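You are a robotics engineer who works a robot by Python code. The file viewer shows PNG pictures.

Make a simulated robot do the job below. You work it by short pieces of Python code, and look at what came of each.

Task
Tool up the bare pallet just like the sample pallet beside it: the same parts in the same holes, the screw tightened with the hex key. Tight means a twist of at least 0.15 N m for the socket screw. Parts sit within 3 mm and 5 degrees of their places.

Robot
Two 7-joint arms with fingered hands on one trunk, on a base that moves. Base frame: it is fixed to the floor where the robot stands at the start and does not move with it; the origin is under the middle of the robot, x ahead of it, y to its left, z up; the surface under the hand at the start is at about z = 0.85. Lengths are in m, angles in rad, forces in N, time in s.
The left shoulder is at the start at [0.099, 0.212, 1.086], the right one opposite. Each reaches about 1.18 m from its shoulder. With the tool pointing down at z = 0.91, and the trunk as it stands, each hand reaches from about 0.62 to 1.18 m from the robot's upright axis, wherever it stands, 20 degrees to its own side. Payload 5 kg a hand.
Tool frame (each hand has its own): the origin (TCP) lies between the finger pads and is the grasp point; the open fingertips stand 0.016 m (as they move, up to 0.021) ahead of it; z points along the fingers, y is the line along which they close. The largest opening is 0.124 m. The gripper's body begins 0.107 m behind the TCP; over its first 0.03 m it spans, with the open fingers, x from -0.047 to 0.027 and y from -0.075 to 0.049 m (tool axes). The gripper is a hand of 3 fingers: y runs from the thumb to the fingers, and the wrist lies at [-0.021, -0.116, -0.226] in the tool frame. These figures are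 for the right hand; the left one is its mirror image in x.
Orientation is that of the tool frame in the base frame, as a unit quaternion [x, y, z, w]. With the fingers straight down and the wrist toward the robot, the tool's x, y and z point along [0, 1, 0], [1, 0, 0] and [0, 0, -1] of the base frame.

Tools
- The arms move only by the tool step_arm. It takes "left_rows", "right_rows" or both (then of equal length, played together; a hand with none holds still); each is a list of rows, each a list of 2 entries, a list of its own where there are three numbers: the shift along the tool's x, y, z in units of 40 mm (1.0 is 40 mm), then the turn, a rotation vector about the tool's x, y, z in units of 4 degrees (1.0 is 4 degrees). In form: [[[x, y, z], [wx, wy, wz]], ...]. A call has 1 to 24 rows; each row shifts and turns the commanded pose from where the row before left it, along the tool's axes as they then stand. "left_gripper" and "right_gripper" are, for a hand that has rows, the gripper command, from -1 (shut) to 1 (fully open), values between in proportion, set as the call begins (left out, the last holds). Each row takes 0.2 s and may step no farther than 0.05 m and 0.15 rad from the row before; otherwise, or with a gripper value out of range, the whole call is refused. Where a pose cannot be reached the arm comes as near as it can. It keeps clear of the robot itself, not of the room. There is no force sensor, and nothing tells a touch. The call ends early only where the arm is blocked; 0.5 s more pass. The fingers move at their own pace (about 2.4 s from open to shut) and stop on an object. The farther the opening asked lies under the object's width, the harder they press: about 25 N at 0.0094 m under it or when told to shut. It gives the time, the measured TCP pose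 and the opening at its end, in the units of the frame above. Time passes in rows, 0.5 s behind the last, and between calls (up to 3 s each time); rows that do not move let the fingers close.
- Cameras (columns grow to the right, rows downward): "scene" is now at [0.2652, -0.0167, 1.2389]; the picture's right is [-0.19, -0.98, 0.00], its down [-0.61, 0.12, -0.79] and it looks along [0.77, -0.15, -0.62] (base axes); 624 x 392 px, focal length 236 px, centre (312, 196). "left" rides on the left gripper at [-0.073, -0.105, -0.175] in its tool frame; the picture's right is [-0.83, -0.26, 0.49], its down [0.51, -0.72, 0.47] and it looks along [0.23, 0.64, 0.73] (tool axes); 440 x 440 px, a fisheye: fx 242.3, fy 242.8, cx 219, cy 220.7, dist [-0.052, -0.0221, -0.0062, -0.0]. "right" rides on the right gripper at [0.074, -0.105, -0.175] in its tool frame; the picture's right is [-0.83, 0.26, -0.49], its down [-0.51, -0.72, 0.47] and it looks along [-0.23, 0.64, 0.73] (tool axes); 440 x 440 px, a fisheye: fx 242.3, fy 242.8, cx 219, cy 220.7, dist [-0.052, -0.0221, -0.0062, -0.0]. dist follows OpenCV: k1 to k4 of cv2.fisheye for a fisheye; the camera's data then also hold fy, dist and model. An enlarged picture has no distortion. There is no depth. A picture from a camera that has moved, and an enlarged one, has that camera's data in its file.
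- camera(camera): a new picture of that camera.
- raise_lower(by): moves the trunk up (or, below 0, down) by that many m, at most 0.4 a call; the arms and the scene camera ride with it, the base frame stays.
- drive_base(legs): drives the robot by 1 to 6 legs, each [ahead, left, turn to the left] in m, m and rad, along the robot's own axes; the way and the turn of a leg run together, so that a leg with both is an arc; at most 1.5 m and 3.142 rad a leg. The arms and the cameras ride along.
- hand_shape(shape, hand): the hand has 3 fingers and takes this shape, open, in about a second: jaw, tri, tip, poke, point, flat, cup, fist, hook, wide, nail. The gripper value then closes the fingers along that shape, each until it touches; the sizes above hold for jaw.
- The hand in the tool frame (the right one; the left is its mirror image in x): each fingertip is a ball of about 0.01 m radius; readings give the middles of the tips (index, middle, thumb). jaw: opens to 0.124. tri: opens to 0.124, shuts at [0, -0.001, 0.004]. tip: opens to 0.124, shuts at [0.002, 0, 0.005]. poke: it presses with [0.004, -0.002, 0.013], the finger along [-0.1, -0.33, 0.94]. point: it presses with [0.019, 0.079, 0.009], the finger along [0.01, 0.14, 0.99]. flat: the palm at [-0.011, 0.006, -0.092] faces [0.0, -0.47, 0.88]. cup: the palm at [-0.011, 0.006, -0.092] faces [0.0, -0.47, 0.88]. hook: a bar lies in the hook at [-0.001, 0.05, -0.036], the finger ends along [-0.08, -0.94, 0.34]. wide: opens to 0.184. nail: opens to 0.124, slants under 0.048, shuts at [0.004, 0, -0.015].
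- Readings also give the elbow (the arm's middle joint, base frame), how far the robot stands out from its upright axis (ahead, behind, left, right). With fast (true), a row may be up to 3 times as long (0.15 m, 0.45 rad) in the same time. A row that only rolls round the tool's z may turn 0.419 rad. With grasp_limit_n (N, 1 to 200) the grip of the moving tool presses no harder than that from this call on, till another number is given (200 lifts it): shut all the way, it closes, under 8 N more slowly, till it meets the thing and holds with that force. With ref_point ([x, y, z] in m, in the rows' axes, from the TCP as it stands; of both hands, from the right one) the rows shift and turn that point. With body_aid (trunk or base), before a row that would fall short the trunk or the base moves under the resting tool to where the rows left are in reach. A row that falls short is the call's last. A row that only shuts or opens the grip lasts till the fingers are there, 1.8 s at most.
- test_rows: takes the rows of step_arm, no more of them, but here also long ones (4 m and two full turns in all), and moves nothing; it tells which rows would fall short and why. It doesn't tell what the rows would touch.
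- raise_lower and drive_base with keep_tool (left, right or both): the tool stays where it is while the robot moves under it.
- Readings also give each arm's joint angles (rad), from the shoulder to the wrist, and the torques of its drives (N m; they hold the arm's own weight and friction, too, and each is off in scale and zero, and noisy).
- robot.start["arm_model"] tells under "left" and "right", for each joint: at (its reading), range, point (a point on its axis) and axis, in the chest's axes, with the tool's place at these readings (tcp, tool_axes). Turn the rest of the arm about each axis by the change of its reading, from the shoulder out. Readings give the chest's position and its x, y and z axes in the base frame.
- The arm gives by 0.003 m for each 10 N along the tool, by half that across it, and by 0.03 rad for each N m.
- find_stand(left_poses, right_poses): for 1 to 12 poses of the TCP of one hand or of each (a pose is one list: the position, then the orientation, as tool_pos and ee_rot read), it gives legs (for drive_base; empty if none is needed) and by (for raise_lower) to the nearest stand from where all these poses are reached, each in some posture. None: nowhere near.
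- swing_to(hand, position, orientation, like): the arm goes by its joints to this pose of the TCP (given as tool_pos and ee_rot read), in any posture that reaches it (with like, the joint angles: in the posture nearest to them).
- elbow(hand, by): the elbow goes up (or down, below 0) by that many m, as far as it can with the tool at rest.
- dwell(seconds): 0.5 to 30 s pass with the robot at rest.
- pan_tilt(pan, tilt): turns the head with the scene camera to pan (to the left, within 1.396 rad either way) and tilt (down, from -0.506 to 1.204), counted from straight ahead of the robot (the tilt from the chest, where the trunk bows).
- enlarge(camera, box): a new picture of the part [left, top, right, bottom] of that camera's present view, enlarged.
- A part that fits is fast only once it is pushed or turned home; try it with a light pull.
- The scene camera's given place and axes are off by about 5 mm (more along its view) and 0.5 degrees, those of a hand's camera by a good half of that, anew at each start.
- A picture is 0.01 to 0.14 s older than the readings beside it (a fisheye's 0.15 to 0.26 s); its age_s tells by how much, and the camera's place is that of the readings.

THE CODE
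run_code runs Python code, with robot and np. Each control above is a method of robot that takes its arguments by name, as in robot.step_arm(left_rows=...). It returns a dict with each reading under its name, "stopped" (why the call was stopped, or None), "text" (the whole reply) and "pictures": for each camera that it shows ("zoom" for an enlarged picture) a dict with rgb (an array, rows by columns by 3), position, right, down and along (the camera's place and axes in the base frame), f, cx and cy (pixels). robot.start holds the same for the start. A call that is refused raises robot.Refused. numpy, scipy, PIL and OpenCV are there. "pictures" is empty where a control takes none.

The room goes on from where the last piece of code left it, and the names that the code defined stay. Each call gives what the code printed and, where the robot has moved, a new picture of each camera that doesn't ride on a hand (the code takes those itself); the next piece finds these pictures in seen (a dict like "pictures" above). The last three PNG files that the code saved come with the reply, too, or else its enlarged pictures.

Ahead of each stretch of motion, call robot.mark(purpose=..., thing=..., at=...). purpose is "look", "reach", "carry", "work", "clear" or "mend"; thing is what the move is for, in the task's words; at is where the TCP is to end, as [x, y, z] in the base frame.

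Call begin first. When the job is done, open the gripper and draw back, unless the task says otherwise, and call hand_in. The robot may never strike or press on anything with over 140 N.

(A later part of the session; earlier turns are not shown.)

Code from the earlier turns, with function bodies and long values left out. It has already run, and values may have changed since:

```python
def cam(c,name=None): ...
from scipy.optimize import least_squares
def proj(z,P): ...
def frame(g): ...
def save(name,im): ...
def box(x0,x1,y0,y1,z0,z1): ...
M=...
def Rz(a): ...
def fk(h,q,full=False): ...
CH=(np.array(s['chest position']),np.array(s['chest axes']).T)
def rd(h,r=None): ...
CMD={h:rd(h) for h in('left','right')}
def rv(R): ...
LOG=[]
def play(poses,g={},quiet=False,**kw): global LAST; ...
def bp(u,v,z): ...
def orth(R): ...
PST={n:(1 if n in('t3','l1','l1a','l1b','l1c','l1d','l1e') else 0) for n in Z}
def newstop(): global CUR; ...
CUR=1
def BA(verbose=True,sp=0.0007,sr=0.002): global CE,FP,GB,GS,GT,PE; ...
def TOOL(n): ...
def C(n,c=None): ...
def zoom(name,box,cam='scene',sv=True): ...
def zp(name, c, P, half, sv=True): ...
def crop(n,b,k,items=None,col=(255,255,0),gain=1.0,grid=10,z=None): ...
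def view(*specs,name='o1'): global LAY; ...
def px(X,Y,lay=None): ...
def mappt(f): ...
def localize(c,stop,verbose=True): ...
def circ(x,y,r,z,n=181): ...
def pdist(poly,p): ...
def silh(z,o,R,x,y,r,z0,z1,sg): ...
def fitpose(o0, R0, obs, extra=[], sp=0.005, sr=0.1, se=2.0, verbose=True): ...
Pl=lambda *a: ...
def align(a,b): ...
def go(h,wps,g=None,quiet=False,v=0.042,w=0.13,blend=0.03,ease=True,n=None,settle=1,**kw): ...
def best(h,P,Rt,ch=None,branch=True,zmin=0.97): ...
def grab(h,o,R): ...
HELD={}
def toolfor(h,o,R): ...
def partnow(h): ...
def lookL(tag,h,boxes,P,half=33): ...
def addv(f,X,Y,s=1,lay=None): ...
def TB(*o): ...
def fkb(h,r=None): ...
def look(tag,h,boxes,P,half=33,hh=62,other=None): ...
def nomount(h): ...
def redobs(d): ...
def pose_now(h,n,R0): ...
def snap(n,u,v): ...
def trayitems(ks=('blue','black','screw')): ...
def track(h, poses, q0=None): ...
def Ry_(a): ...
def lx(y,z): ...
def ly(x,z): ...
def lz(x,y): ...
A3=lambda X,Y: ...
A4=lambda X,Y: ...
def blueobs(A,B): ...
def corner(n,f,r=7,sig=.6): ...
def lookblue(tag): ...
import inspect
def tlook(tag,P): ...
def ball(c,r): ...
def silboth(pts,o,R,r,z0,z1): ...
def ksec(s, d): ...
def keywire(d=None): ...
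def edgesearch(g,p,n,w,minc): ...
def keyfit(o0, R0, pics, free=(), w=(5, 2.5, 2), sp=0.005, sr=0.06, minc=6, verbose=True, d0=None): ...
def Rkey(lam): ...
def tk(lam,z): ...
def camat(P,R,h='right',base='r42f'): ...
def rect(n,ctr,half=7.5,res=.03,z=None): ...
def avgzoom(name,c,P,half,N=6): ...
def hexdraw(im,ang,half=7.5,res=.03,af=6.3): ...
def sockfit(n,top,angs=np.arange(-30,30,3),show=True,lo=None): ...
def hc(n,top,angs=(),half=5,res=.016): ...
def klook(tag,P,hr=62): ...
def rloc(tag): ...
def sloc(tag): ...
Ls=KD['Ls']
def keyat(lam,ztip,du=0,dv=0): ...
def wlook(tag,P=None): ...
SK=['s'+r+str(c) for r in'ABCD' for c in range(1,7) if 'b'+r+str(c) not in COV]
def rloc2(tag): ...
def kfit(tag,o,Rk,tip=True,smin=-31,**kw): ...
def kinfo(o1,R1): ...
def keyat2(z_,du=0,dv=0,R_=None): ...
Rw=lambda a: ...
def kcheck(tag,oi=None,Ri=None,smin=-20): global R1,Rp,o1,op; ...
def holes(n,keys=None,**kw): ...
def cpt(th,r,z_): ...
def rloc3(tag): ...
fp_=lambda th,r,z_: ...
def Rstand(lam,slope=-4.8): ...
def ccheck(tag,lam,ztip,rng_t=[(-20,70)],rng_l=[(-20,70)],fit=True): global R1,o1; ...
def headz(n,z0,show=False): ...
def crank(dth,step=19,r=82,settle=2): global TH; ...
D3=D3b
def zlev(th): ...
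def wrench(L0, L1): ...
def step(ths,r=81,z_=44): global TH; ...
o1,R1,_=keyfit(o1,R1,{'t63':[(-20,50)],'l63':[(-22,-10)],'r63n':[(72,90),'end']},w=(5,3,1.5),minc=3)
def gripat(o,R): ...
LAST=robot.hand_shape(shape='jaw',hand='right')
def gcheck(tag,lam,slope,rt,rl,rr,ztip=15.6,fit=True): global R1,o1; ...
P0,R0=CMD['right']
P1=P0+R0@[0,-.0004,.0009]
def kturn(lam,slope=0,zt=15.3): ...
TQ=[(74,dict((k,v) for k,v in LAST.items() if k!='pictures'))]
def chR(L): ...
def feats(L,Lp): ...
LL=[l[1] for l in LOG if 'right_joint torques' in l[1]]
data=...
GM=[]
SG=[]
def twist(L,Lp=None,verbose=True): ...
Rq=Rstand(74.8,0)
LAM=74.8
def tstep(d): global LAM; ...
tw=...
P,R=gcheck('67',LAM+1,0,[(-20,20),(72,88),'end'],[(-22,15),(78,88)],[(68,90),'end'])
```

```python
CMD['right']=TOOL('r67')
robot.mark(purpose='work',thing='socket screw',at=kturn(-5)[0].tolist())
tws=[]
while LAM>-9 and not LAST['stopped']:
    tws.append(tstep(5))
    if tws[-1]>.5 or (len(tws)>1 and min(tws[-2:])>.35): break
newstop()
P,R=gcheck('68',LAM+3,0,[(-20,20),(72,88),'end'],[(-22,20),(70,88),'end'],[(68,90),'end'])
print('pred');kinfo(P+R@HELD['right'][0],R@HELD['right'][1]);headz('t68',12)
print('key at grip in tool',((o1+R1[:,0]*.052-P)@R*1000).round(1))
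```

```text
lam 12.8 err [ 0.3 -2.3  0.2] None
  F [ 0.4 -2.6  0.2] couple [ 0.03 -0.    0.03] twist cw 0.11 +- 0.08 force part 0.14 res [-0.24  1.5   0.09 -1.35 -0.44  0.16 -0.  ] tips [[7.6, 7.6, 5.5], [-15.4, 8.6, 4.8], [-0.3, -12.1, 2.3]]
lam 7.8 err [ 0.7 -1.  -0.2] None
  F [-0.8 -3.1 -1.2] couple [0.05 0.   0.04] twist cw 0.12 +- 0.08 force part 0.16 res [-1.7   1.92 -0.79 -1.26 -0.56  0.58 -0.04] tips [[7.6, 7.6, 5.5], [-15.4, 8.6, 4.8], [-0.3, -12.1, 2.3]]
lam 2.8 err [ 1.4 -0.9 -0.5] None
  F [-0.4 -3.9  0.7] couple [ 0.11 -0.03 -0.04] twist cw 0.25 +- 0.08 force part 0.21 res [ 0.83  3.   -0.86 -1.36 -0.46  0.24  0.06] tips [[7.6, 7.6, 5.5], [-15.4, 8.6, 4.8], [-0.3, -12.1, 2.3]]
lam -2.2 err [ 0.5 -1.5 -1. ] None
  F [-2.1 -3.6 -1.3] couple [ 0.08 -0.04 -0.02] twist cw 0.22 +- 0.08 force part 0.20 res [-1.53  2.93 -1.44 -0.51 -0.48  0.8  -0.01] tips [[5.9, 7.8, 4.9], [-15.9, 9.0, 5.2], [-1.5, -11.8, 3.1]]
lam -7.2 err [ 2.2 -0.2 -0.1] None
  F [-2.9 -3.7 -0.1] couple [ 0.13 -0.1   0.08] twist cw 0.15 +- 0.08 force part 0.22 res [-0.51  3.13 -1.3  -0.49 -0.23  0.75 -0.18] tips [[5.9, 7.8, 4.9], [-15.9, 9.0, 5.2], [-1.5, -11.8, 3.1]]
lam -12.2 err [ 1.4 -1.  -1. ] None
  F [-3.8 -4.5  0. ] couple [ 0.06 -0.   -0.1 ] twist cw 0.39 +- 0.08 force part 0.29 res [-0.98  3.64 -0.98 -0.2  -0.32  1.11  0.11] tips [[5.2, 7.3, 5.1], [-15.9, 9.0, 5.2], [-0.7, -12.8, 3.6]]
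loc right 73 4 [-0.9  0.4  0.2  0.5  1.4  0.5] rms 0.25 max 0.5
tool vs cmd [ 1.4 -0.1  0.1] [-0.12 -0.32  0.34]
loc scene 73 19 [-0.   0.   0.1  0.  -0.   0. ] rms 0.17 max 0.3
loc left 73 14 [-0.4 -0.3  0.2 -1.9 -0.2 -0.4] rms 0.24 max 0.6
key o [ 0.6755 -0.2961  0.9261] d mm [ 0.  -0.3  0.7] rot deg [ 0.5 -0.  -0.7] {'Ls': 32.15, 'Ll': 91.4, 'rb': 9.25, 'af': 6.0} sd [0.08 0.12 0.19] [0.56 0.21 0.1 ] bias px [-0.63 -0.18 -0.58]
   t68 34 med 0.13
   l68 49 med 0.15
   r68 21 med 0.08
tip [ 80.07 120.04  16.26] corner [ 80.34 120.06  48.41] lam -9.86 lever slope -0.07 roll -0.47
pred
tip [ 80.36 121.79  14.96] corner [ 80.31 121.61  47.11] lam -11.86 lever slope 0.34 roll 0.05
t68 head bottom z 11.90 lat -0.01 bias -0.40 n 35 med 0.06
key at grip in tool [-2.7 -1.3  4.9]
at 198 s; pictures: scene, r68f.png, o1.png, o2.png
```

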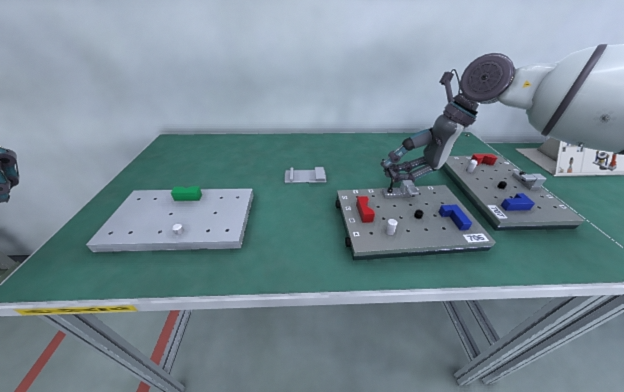

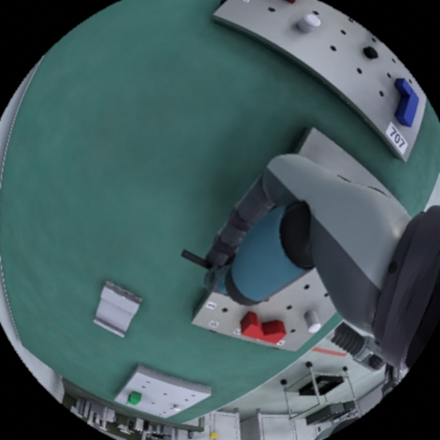

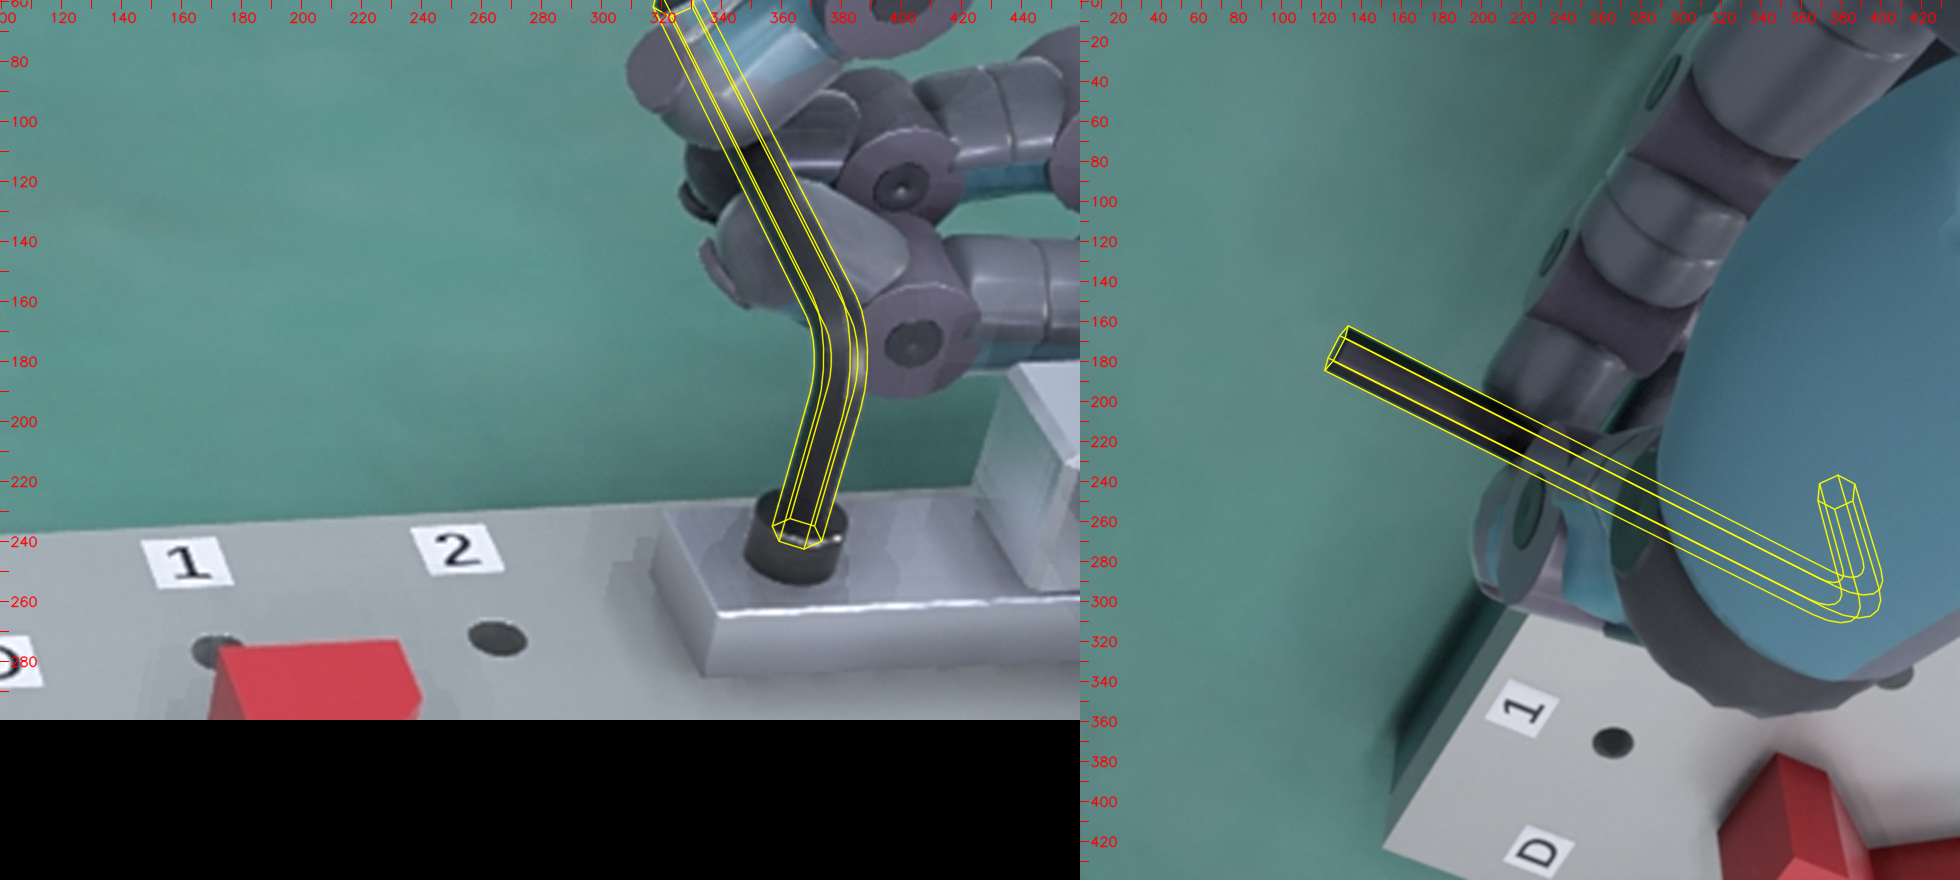

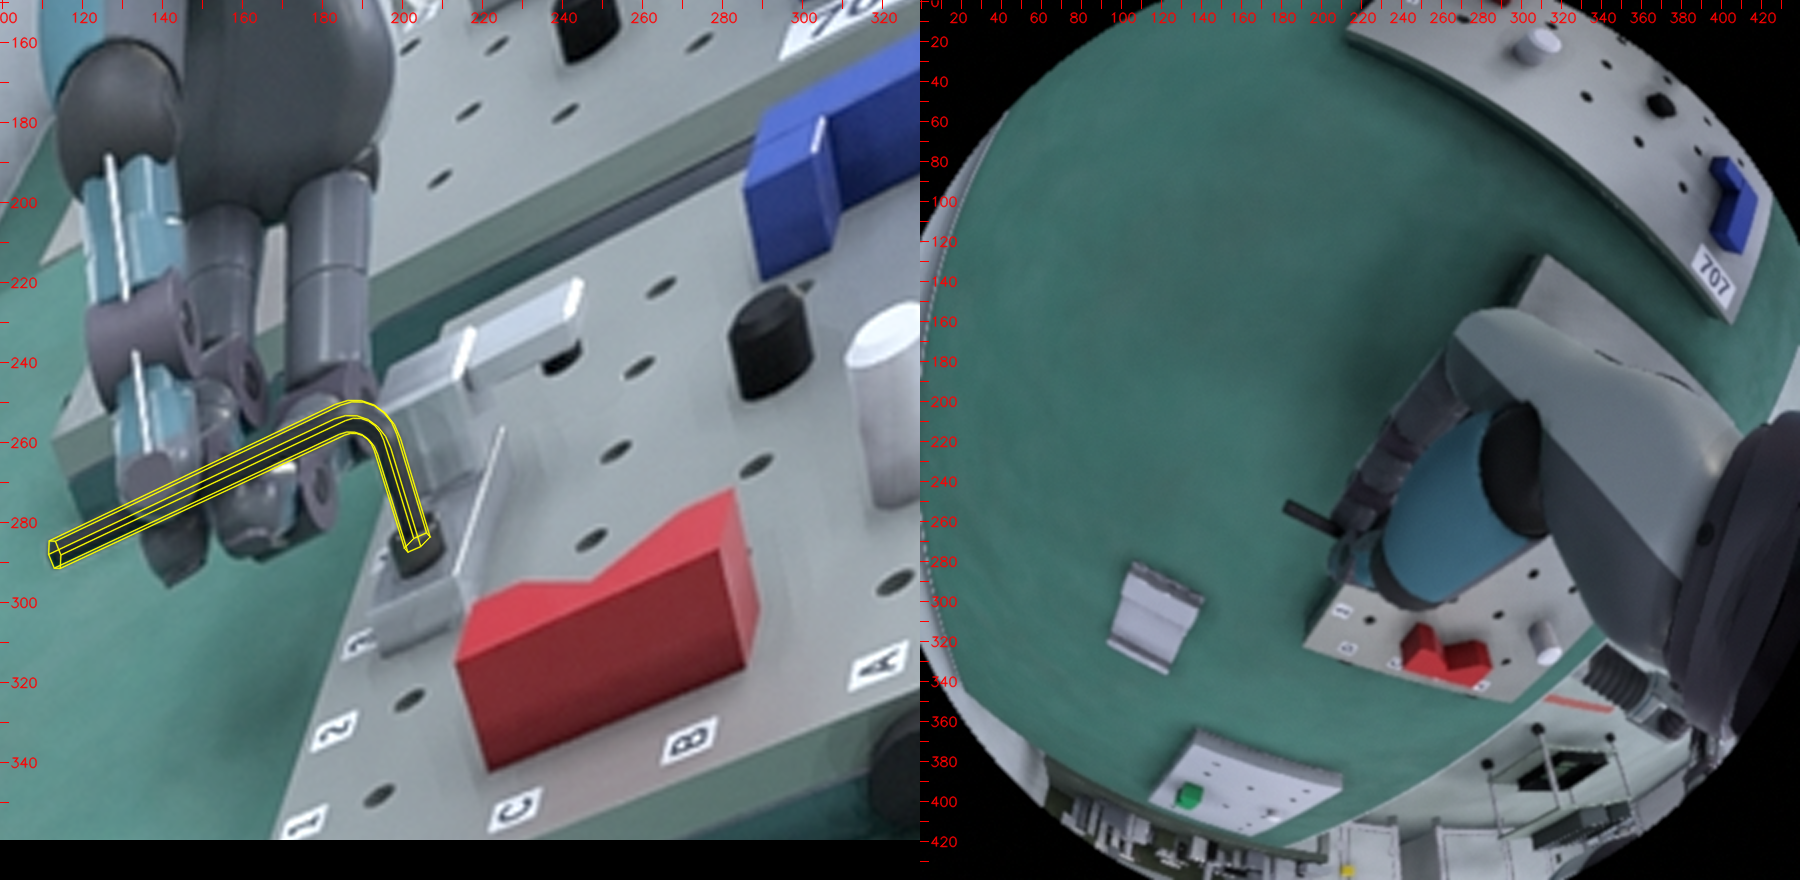

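```python
zp('t68c','scene',bp(125,140,36),33,False);zp('l68c','left',bp(125,140,36),37,False)
post=[(box(110.5,133.5,108.5,131.5,12,36) if len(inspect.signature(box).parameters)==6 else [],bp(0,0,0),frame(GB)[1])]
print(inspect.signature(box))
view(('t68c',(160,60,460,280),4,None,(255,255,0),1.4),name='o1');view(('l68c',(150,140,270,270),10,None,(255,255,0),1.6),name='o2')
q=np.array(LAST['right_joint angles']);P_,Rt,ax,pt=fk('right',q,True);G=P_+Rt@[0,0,.004];print(np.c_[np.cross(ax,G-pt)@chR(LAST).T,ax@chR(LAST).T].round(2))
for i in range(3): r=robot.camera(camera='scene');print(r.get('right_joint torques'))
```

```text
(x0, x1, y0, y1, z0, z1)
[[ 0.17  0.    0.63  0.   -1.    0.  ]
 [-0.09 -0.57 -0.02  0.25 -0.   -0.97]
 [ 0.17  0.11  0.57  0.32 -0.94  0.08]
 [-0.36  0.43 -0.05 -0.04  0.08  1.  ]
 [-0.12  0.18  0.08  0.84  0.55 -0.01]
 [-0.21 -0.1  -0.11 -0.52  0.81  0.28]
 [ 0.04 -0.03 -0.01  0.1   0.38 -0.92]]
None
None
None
at 198 s; pictures: o1.png, o2.png
```

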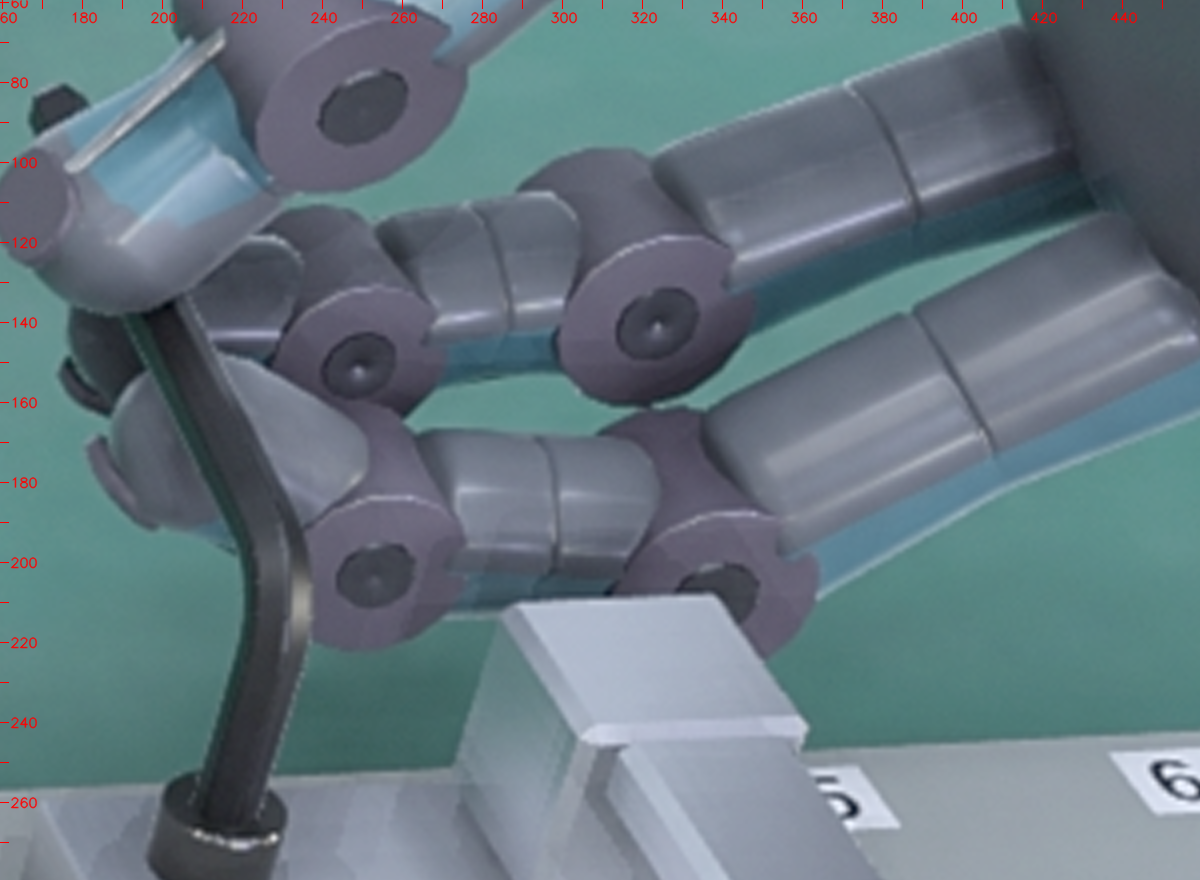

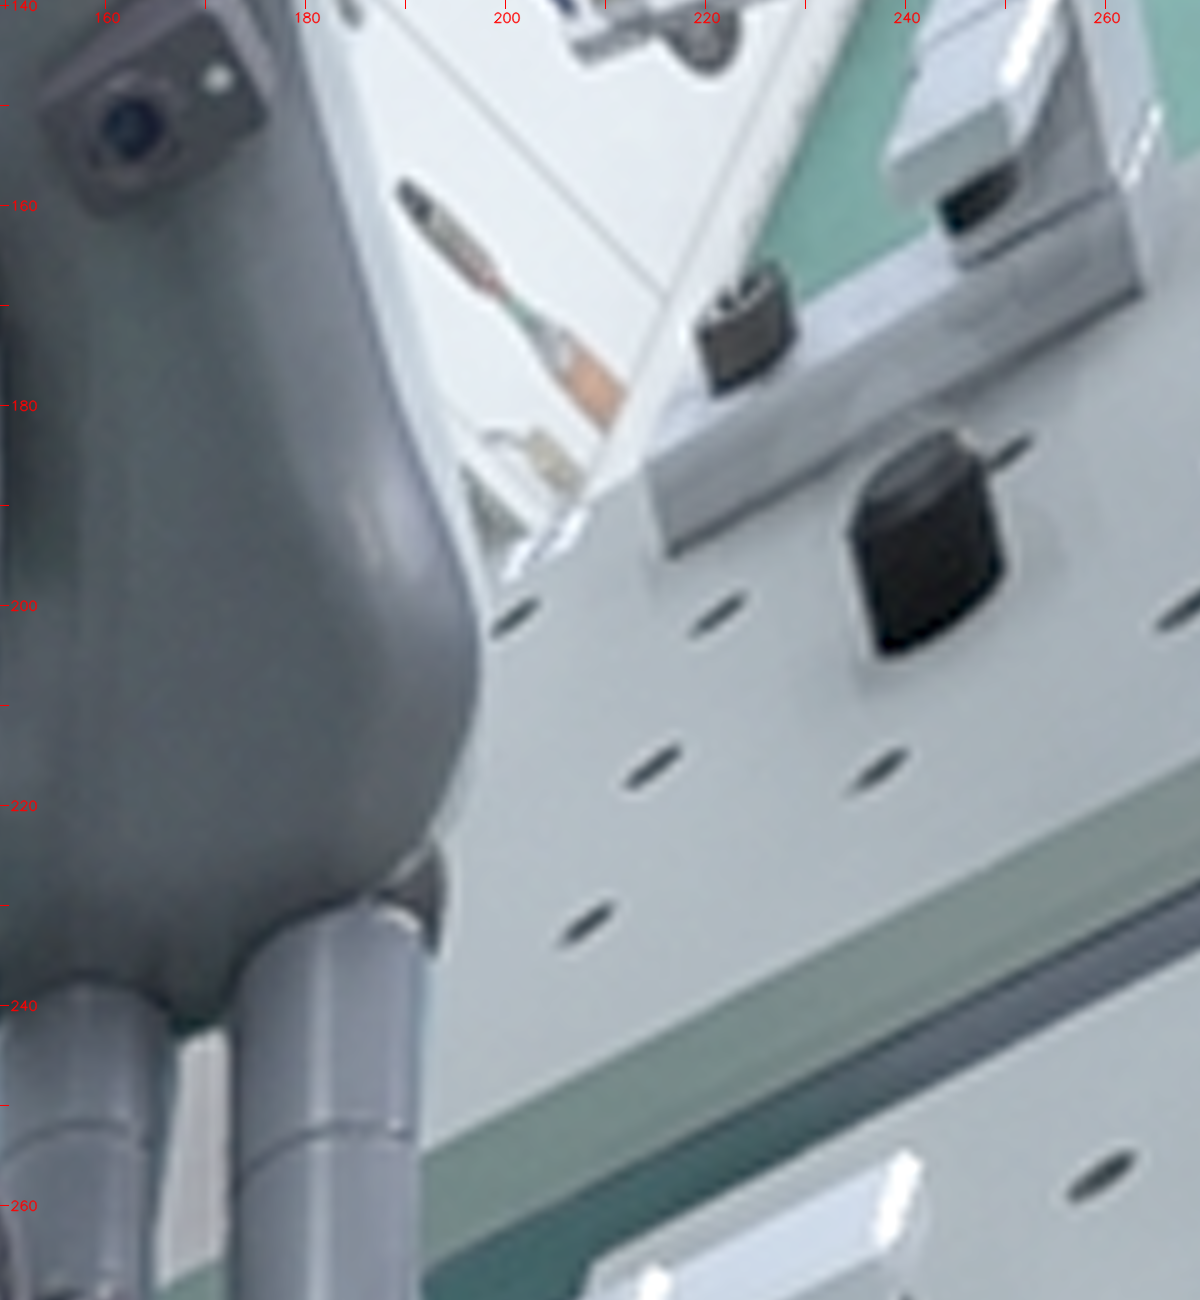

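```python
view(('l68c',(150,245,260,335),12,None,(255,255,0),1.6),name='o2')
```

```text
at 198 s; pictures: o2.png
```

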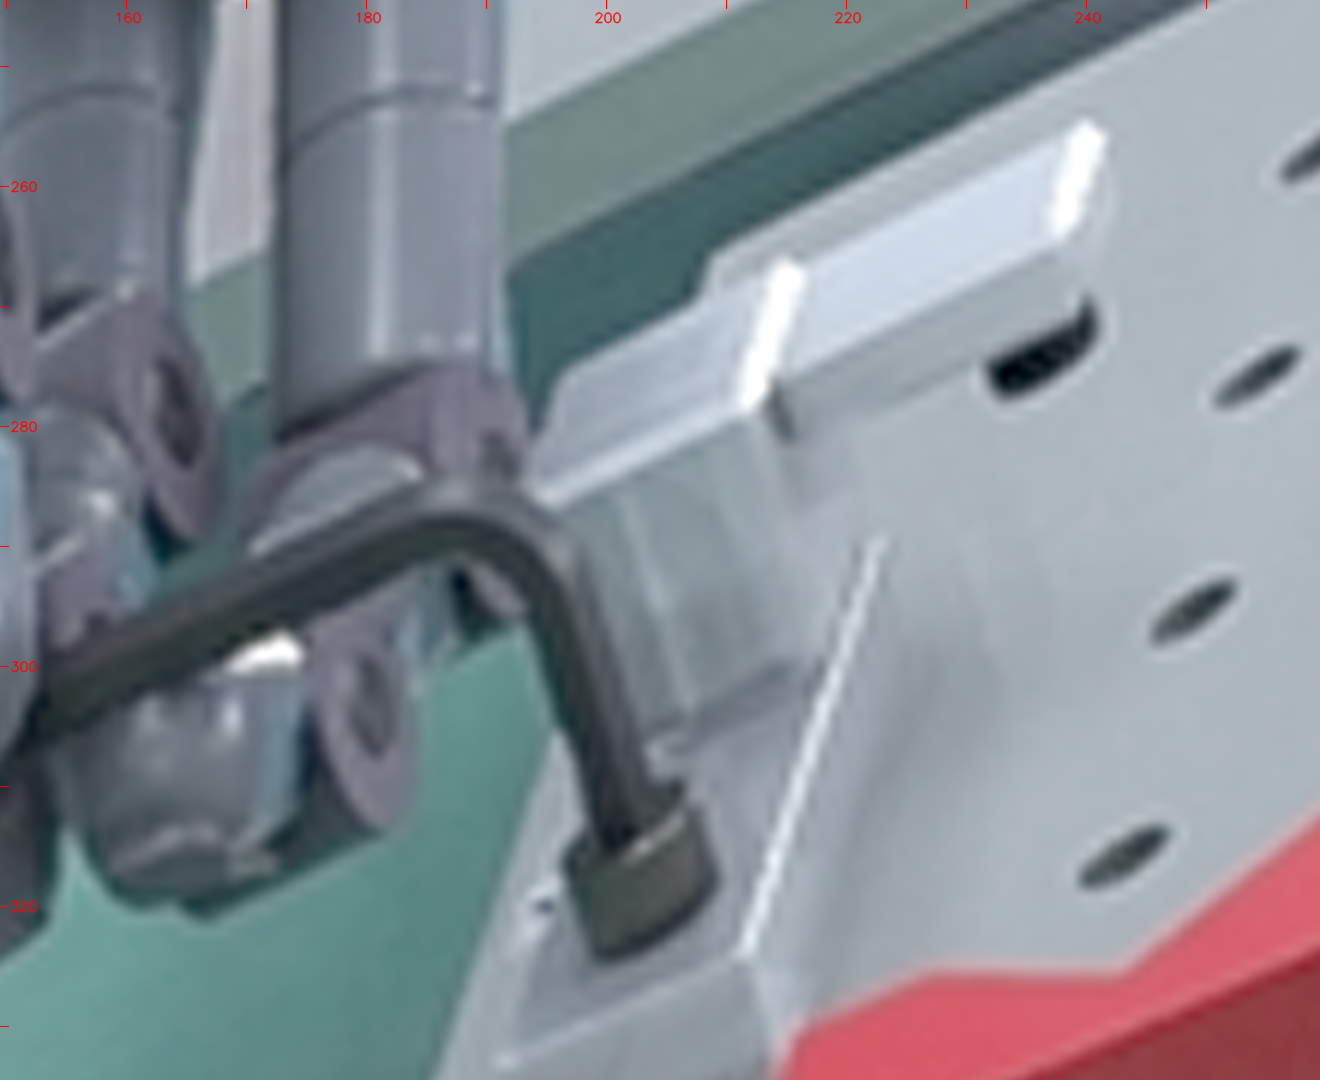

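```python
print('PIP',TB(('t68c',339,209.5),('l68c',191.3,284.5)),'DIP',TB(('t68c',253.2,203.5),('l68c',180.3,303.5)))
print('post far corners',TB(('t68c',338,208),('l68c',196.3,275.5)),TB(('t68c',285,210.5),('l68c',193,285.5)))
for lam,L in TQ[-8:]:
    F=feats(L,L);print(round(lam),np.array([L['right_joint torques'][j]-F[j]@GM[j] for j in range(7)]).round(2))
```

```text
PIP (array([139.9, 141.2,  27.6]), [0.0002, 0.0002]) DIP (array([104.1, 146.9,  28.5]), [0.0, 0.0])
post far corners (array([132.6, 130.9,  36. ]), [0.0001, 0.0001]) (array([109.1, 129.8,  36.9]), [0.0001, 0.0001])
22 [ 0.61  1.63  0.62 -0.86 -0.41 -0.49  0.14]
18 [-0.94  0.84  0.1  -1.65 -0.11  0.02  0.07]
13 [-0.24  1.42  0.09 -1.36 -0.45  0.12 -0.01]
8 [-1.69  1.84 -0.79 -1.27 -0.56  0.54 -0.05]
3 [ 0.83  2.92 -0.83 -1.37 -0.47  0.2   0.05]
-2 [-1.53  2.85 -1.44 -0.52 -0.48  0.76 -0.02]
-7 [-0.5   3.05 -1.42 -0.5  -0.24  0.71 -0.19]
-12 [-0.98  3.56 -1.01 -0.21 -0.33  1.07  0.1 ]
at 198 s; pictures: none, as the robot has not moved
```

```python
CMD['right']=TOOL('r68');P,R=CMD['right'];Hkeep=(HELD['right'][0].copy(),HELD['right'][1].copy())
def about(P,R,deg,tan=0,dz=0):
    Q=Rz(np.radians(deg));d=Q@(P-D3);t=np.array([d[1],-d[0],0]);t/=np.linalg.norm(t);return D3+d+t*tan/1000+[0,0,dz/1000],Q@R
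ps=[about(P,R,-2,1,-.3),about(P,R,-4,2,-.6),about(P,R,-5.5,3.5,-.7),about(P,R,-5.5,3.5,-.7),about(P,R,-5.5,3.5,-.7)]
robot.mark(purpose='work',thing='socket screw',at=ps[-1][0].tolist())
Lp=LAST;play({'right':ps});twist(LAST,Lp);newstop()
def gloc(tag):
    n='r'+tag;zoom(n+'c',(260,0,420,160),'right',False);holes(n+'c',keys=SK);localize('right',CUR);return TOOL(n)
P,R=gcheck('69',-18,0,[(-20,20),(72,88),'end'],[(-22,20),(70,88),'end'],[(68,90),'end'],ztip=16)
P,R=gloc('69');o1,R1,_=keyfit(o1,R1,{'t69':[(-20,35)],'l69':[(-22,20),(70,88),'end'],'r69':[(68,90),'end']},w=(3,2,1.5),minc=3);kinfo(o1,R1)
print('pred');kinfo(P+R@HELD['right'][0],R@HELD['right'][1]);headz('t69',12)
print('key at grip in tool',((o1+R1[:,0]*.052-P)@R*1000).round(1))
```

```text
right t 199.2 pos [ 0.7261 -0.3167  0.9273] err mm [0.7 1.9 0.6] rot err deg [ 0.02  0.1  -0.42] w 0.0 stop None
  tips [[0.0052, 0.0073, 0.0051], [-0.0159, 0.009, 0.0052], [-0.0007, -0.0128, 0.0036]] q [2.452, 1.262, -1.799, 1.857, -1.239, 1.243, -0.7] tau [25.57, -4.3, 16.3, -0.08, -0.02, 0.38, -0.09] elb [0.2709, -0.6557, 1.1354] chest [0.0804, 0.0009, 1.1101]
  F [-3.6 -4.1 -1.1] couple [ 0.09 -0.1   0.  ] twist cw 0.28 +- 0.09 force part 0.28 res [-1.97  3.75 -1.36  0.06 -0.35  1.04 -0.03] tips [[5.2, 7.3, 5.1], [-15.9, 9.0, 5.2], [-0.7, -12.8, 3.6]]
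loc right 74 4 [-1.4  0.2 -0.1  0.1  1.2  1.1] rms 0.37 max 0.7
tool vs cmd [0.3 0.5 0.9] [ 0.07  0.17 -0.39]
loc scene 74 19 [-0.   0.   0.   0.  -0.   0.1] rms 0.17 max 0.4
loc left 74 13 [-0.3 -0.3  0.1 -1.9 -0.5 -0.4] rms 0.24 max 0.7
key o [ 0.6754 -0.2962  0.9258] d mm [-0.1 -0.4 -0. ] rot deg [ 0.5 -0.3 -0.1] {'Ls': 32.15, 'Ll': 91.4, 'rb': 9.25, 'af': 6.0} sd [0.08 0.11 0.22] [0.46 0.26 0.1 ] bias px [-0.5  -0.22 -0.58]
   t69 38 med 0.18
   l69 52 med 0.23
   r69 21 med 0.11
tip [ 80.1  120.13  15.98] corner [ 80.4  119.96  48.13] lam -18.1 lever slope 0.18 roll -0.59
loc right 74 17 [-1.4  0.8 -0.8 -0.6  4.2  3.1] rms 0.18 max 0.4
key o [ 0.6754 -0.2962  0.9259] d mm [0.  0.  0.1] rot deg [-0.1 -0.   0.1] {'Ls': 32.15, 'Ll': 91.4, 'rb': 9.25, 'af': 6.0} sd [0.08 0.1  0.21] [0.45 0.26 0.11] bias px [-0.63 -0.23 -0.63]
   t69 45 med 0.13
   l69 52 med 0.19
   r69 21 med 0.06
tip [ 80.13 120.17  16.04] corner [ 80.39 119.99  48.18] lam -18.0 lever slope 0.22 roll -0.51
pred
tip [ 82.53 120.92  14.76] corner [ 82.46 120.93  46.91] lam -17.64 lever slope -0.0 roll 0.13
t69 head bottom z 11.86 lat -0.02 bias -0.40 n 35 med 0.05
key at grip in tool [-2.5 -1.7  4.5]
at 199 s; pictures: scene, r69f.png, o1.png, o2.png
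```

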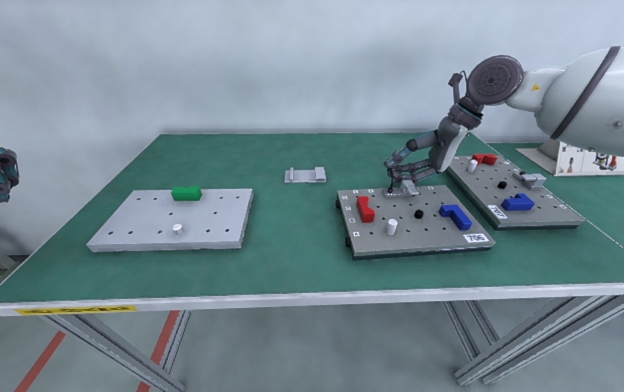

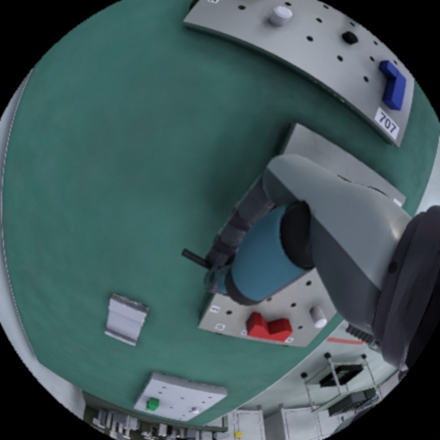

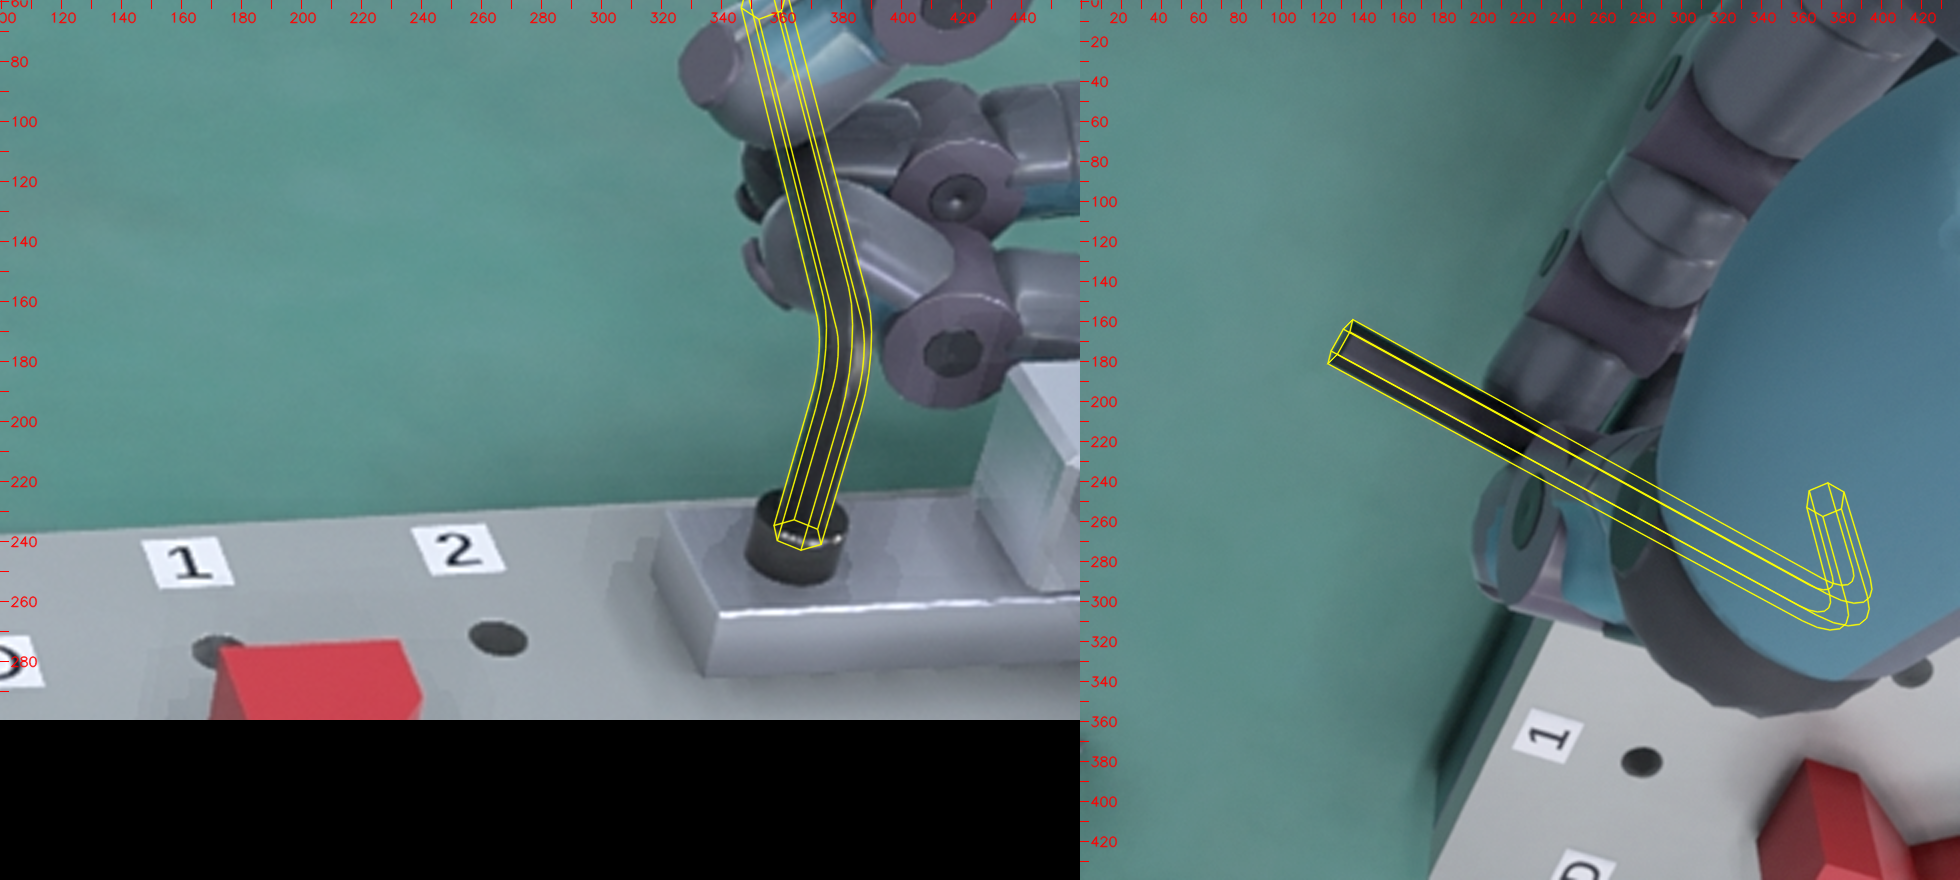

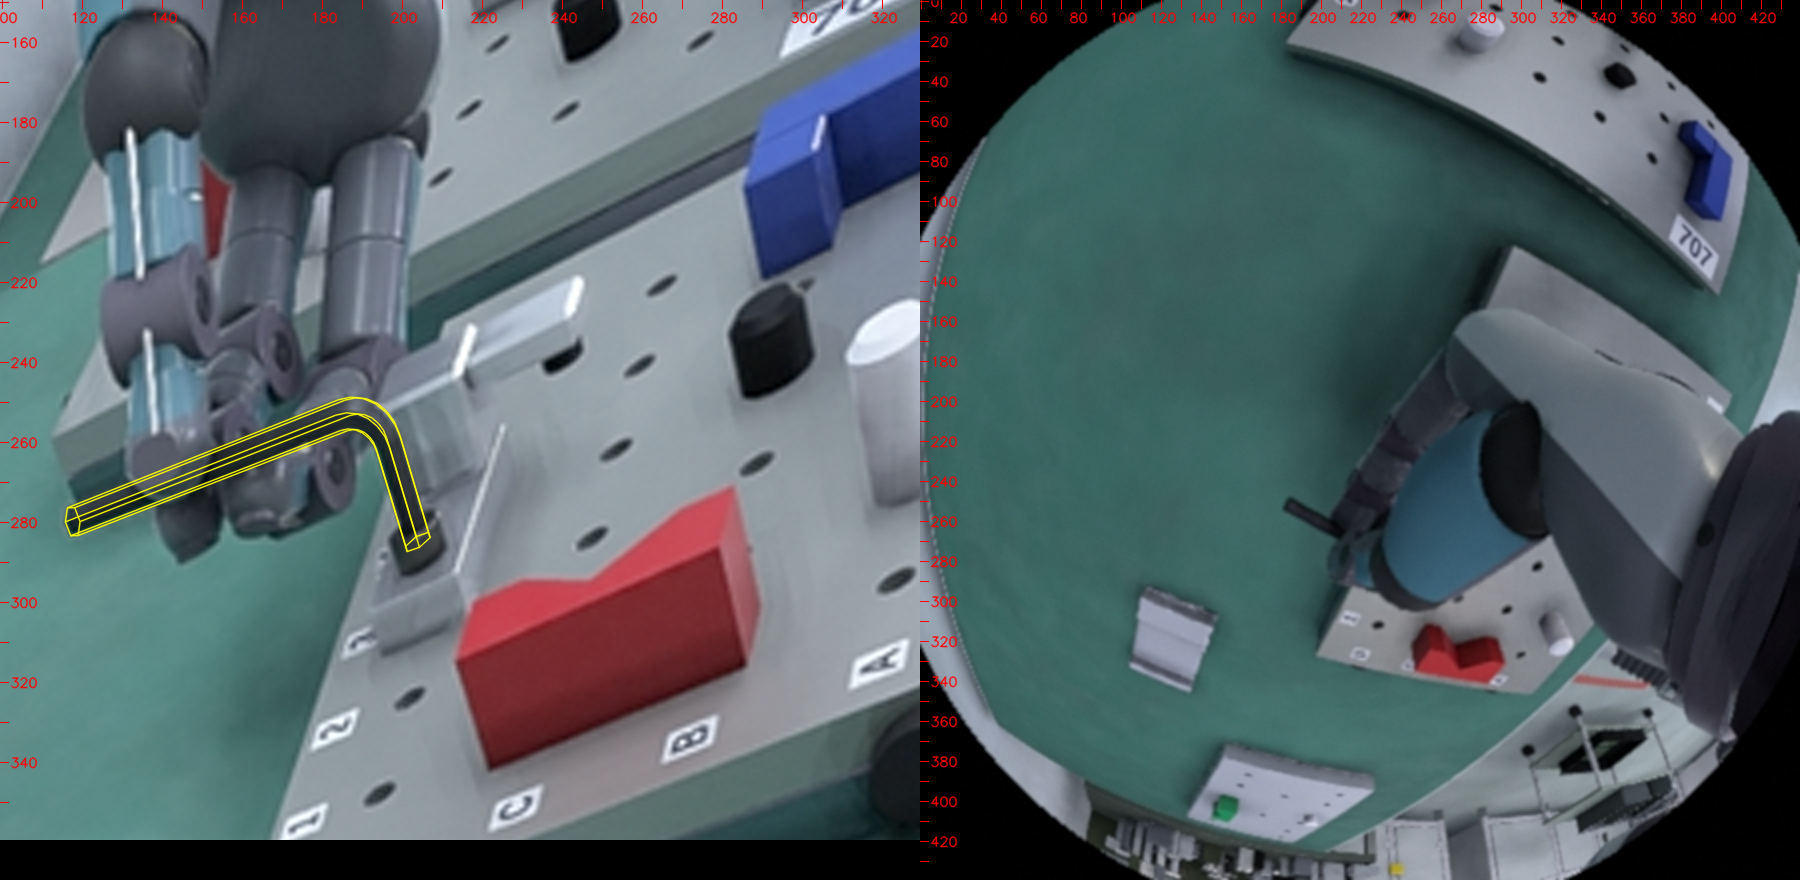

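```python
CMD['right']=TOOL('r69');grab('right',o1,R1)
def kp(lam,z_,du=0,dv=0): return keyat2(z_,du,dv,Rkey(lam))
ps=[kp(-15.8,16.1,-.3,.1),kp(-14.5,16.5,-.5,.1),kp(-14.5,18.5,-.5,.1),kp(-14.5,21.5,-.5,.1),kp(-13,24.5,-.5,.1)]
ps+=[kp(l,z_) for l,z_ in((-8,25.5),(-.5,25.5),(7,25.5),(14.5,25.5),(22,25.5),(29.5,25.2),(36.5,24.8),(42,24.2),(45,23.4),(45.8,23))];ps+=[ps[-1]]*3
robot.mark(purpose='work',thing='hex key',at=ps[-1][0].tolist())
Lp=LAST;play({'right':ps});twist(LAST,Lp);newstop()
def kcheck2(tag,tip=True,smin=-31,oi=None,Ri=None,w=(6,3,2,1.5)):
    global o1,R1
    n='r'+tag;cam('right',n+'f');PST[n+'f']=CUR;zoom(n,(150,200,274,324),'right',False);holes(n)
    zp(n+'a','right',bp(40,40,0),60,False);holes(n+'a');zp(n+'b','right',bp(160,80,0),50,False);holes(n+'b');zoom(n+'c',(290,0,440,150),'right',False);holes(n+'c',keys=SK);localize('right',CUR)
    P,R=TOOL(n);print('tool vs cmd',((P-CMD['right'][0])*1000).round(1),np.degrees(rv(R@CMD['right'][1].T)).round(2))
    Pc=bp(65,130,35);zp('t'+tag,'scene',Pc,33,False);zp('l'+tag,'left',Pc,37,False);holes('t'+tag);holes('l'+tag);sloc(tag)
    op,Rp=P+R@HELD['right'][0],R@HELD['right'][1];print('pred');kinfo(op,Rp);t=['tip'] if tip else []
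    o1,R1,_=keyfit(op if oi is None else oi,Rp if Ri is None else Ri,{'t'+tag:[(smin,25),(74,90),'end']+t,'l'+tag:[(smin,22),(76,90),'end']+t,n:[(70,90),'end']},w=w,minc=3);kinfo(o1,R1)
    it=[(M['key'],o1,R1),(M['screw'],bp(80,120,11.95),np.eye(3))];u,v=proj(C('t'+tag),bp(80,120,30)).round().astype(int);u2,v2=proj(C('l'+tag),bp(80,120,30)).round().astype(int)
    view(('t'+tag,(u-35,v-60,u+35,v+55),8,it,(255,255,0),1.5),('t'+tag,(u-35,v-60,u+35,v+55),8,None,(255,255,0),1.5),('l'+tag,(u2-30,v2-35,u2+25,v2+30),14,it,(255,255,0),1.5),name='o1')
    return P,R
P,R=kcheck2('70');headz('t70',12)
avgzoom('t70m','scene',bp(80,120,22),33);save('o2',hc('t70m',bp(80,120,19.95)))
```

```text
right t 202.8 pos [ 0.7147 -0.2622  0.9312] err mm [-2.1 -2.2 -2.5] rot err deg [ 0.24 -0.16 -0.15] w 0.0002 stop None
  tips [[0.0082, 0.006, 0.0035], [-0.0148, 0.0058, 0.003], [-0.0008, -0.0049, 0.0015]] q [2.375, 0.941, -1.752, 1.511, -1.073, 1.628, -1.792] tau [39.76, -2.77, 18.9, -1.04, 0.88, 0.02, 0.03] elb [0.4015, -0.5796, 1.1508] chest [0.0783, -0.0, 1.1128]
  F [ 0.7 -1.4  2.9] couple [ 0.02 -0.01 -0.09] twist cw 0.16 +- 0.07 force part 0.07 res [ 1.84  1.39  1.4  -0.3   0.1  -0.02  0.08] tips [[8.2, 6.0, 3.5], [-14.8, 5.8, 3.0], [-0.8, -4.9, 1.5]]
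loc right 75 15 [-0.6  0.7 -0.4  0.9 -1.3  0.8] rms 0.26 max 0.6
tool vs cmd [-1.3 -1.7 -1.3] [ 0.21 -0.2  -0.13]
loc scene 75 19 [-0.  0.  0.  0. -0.  0.] rms 0.14 max 0.3
loc left 75 15 [-0.3 -0.   0.2 -1.6  0.2 -0.4] rms 0.32 max 0.9
pred
tip [ 81.59 118.87  21.45] corner [ 81.72 118.77  53.6 ] lam 45.67 lever slope 0.29 roll 0.0
key o [ 0.6745 -0.2993  0.9279] d mm [ 0.4 -2.  -3.4] rot deg [4.5 0.2 0.7] {'Ls': 32.15, 'Ll': 91.4, 'rb': 9.25, 'af': 6.0} sd [0.25 0.24 0.22] [0.49 0.58 0.4 ] bias px [-0.11 -0.41  0.12]
   t70 26 med 0.59
   l70 38 med 0.43
   r70 3 med 0.45
tip [ 81.01 119.08  18.15] corner [ 83.66 119.39  50.18] lam 46.29 lever slope 3.4 roll -3.32
t70 head bottom z 11.93 lat -0.01 bias -0.40 n 35 med 0.04
at 203 s; pictures: scene, r70f.png, o1.png, o2.png
```

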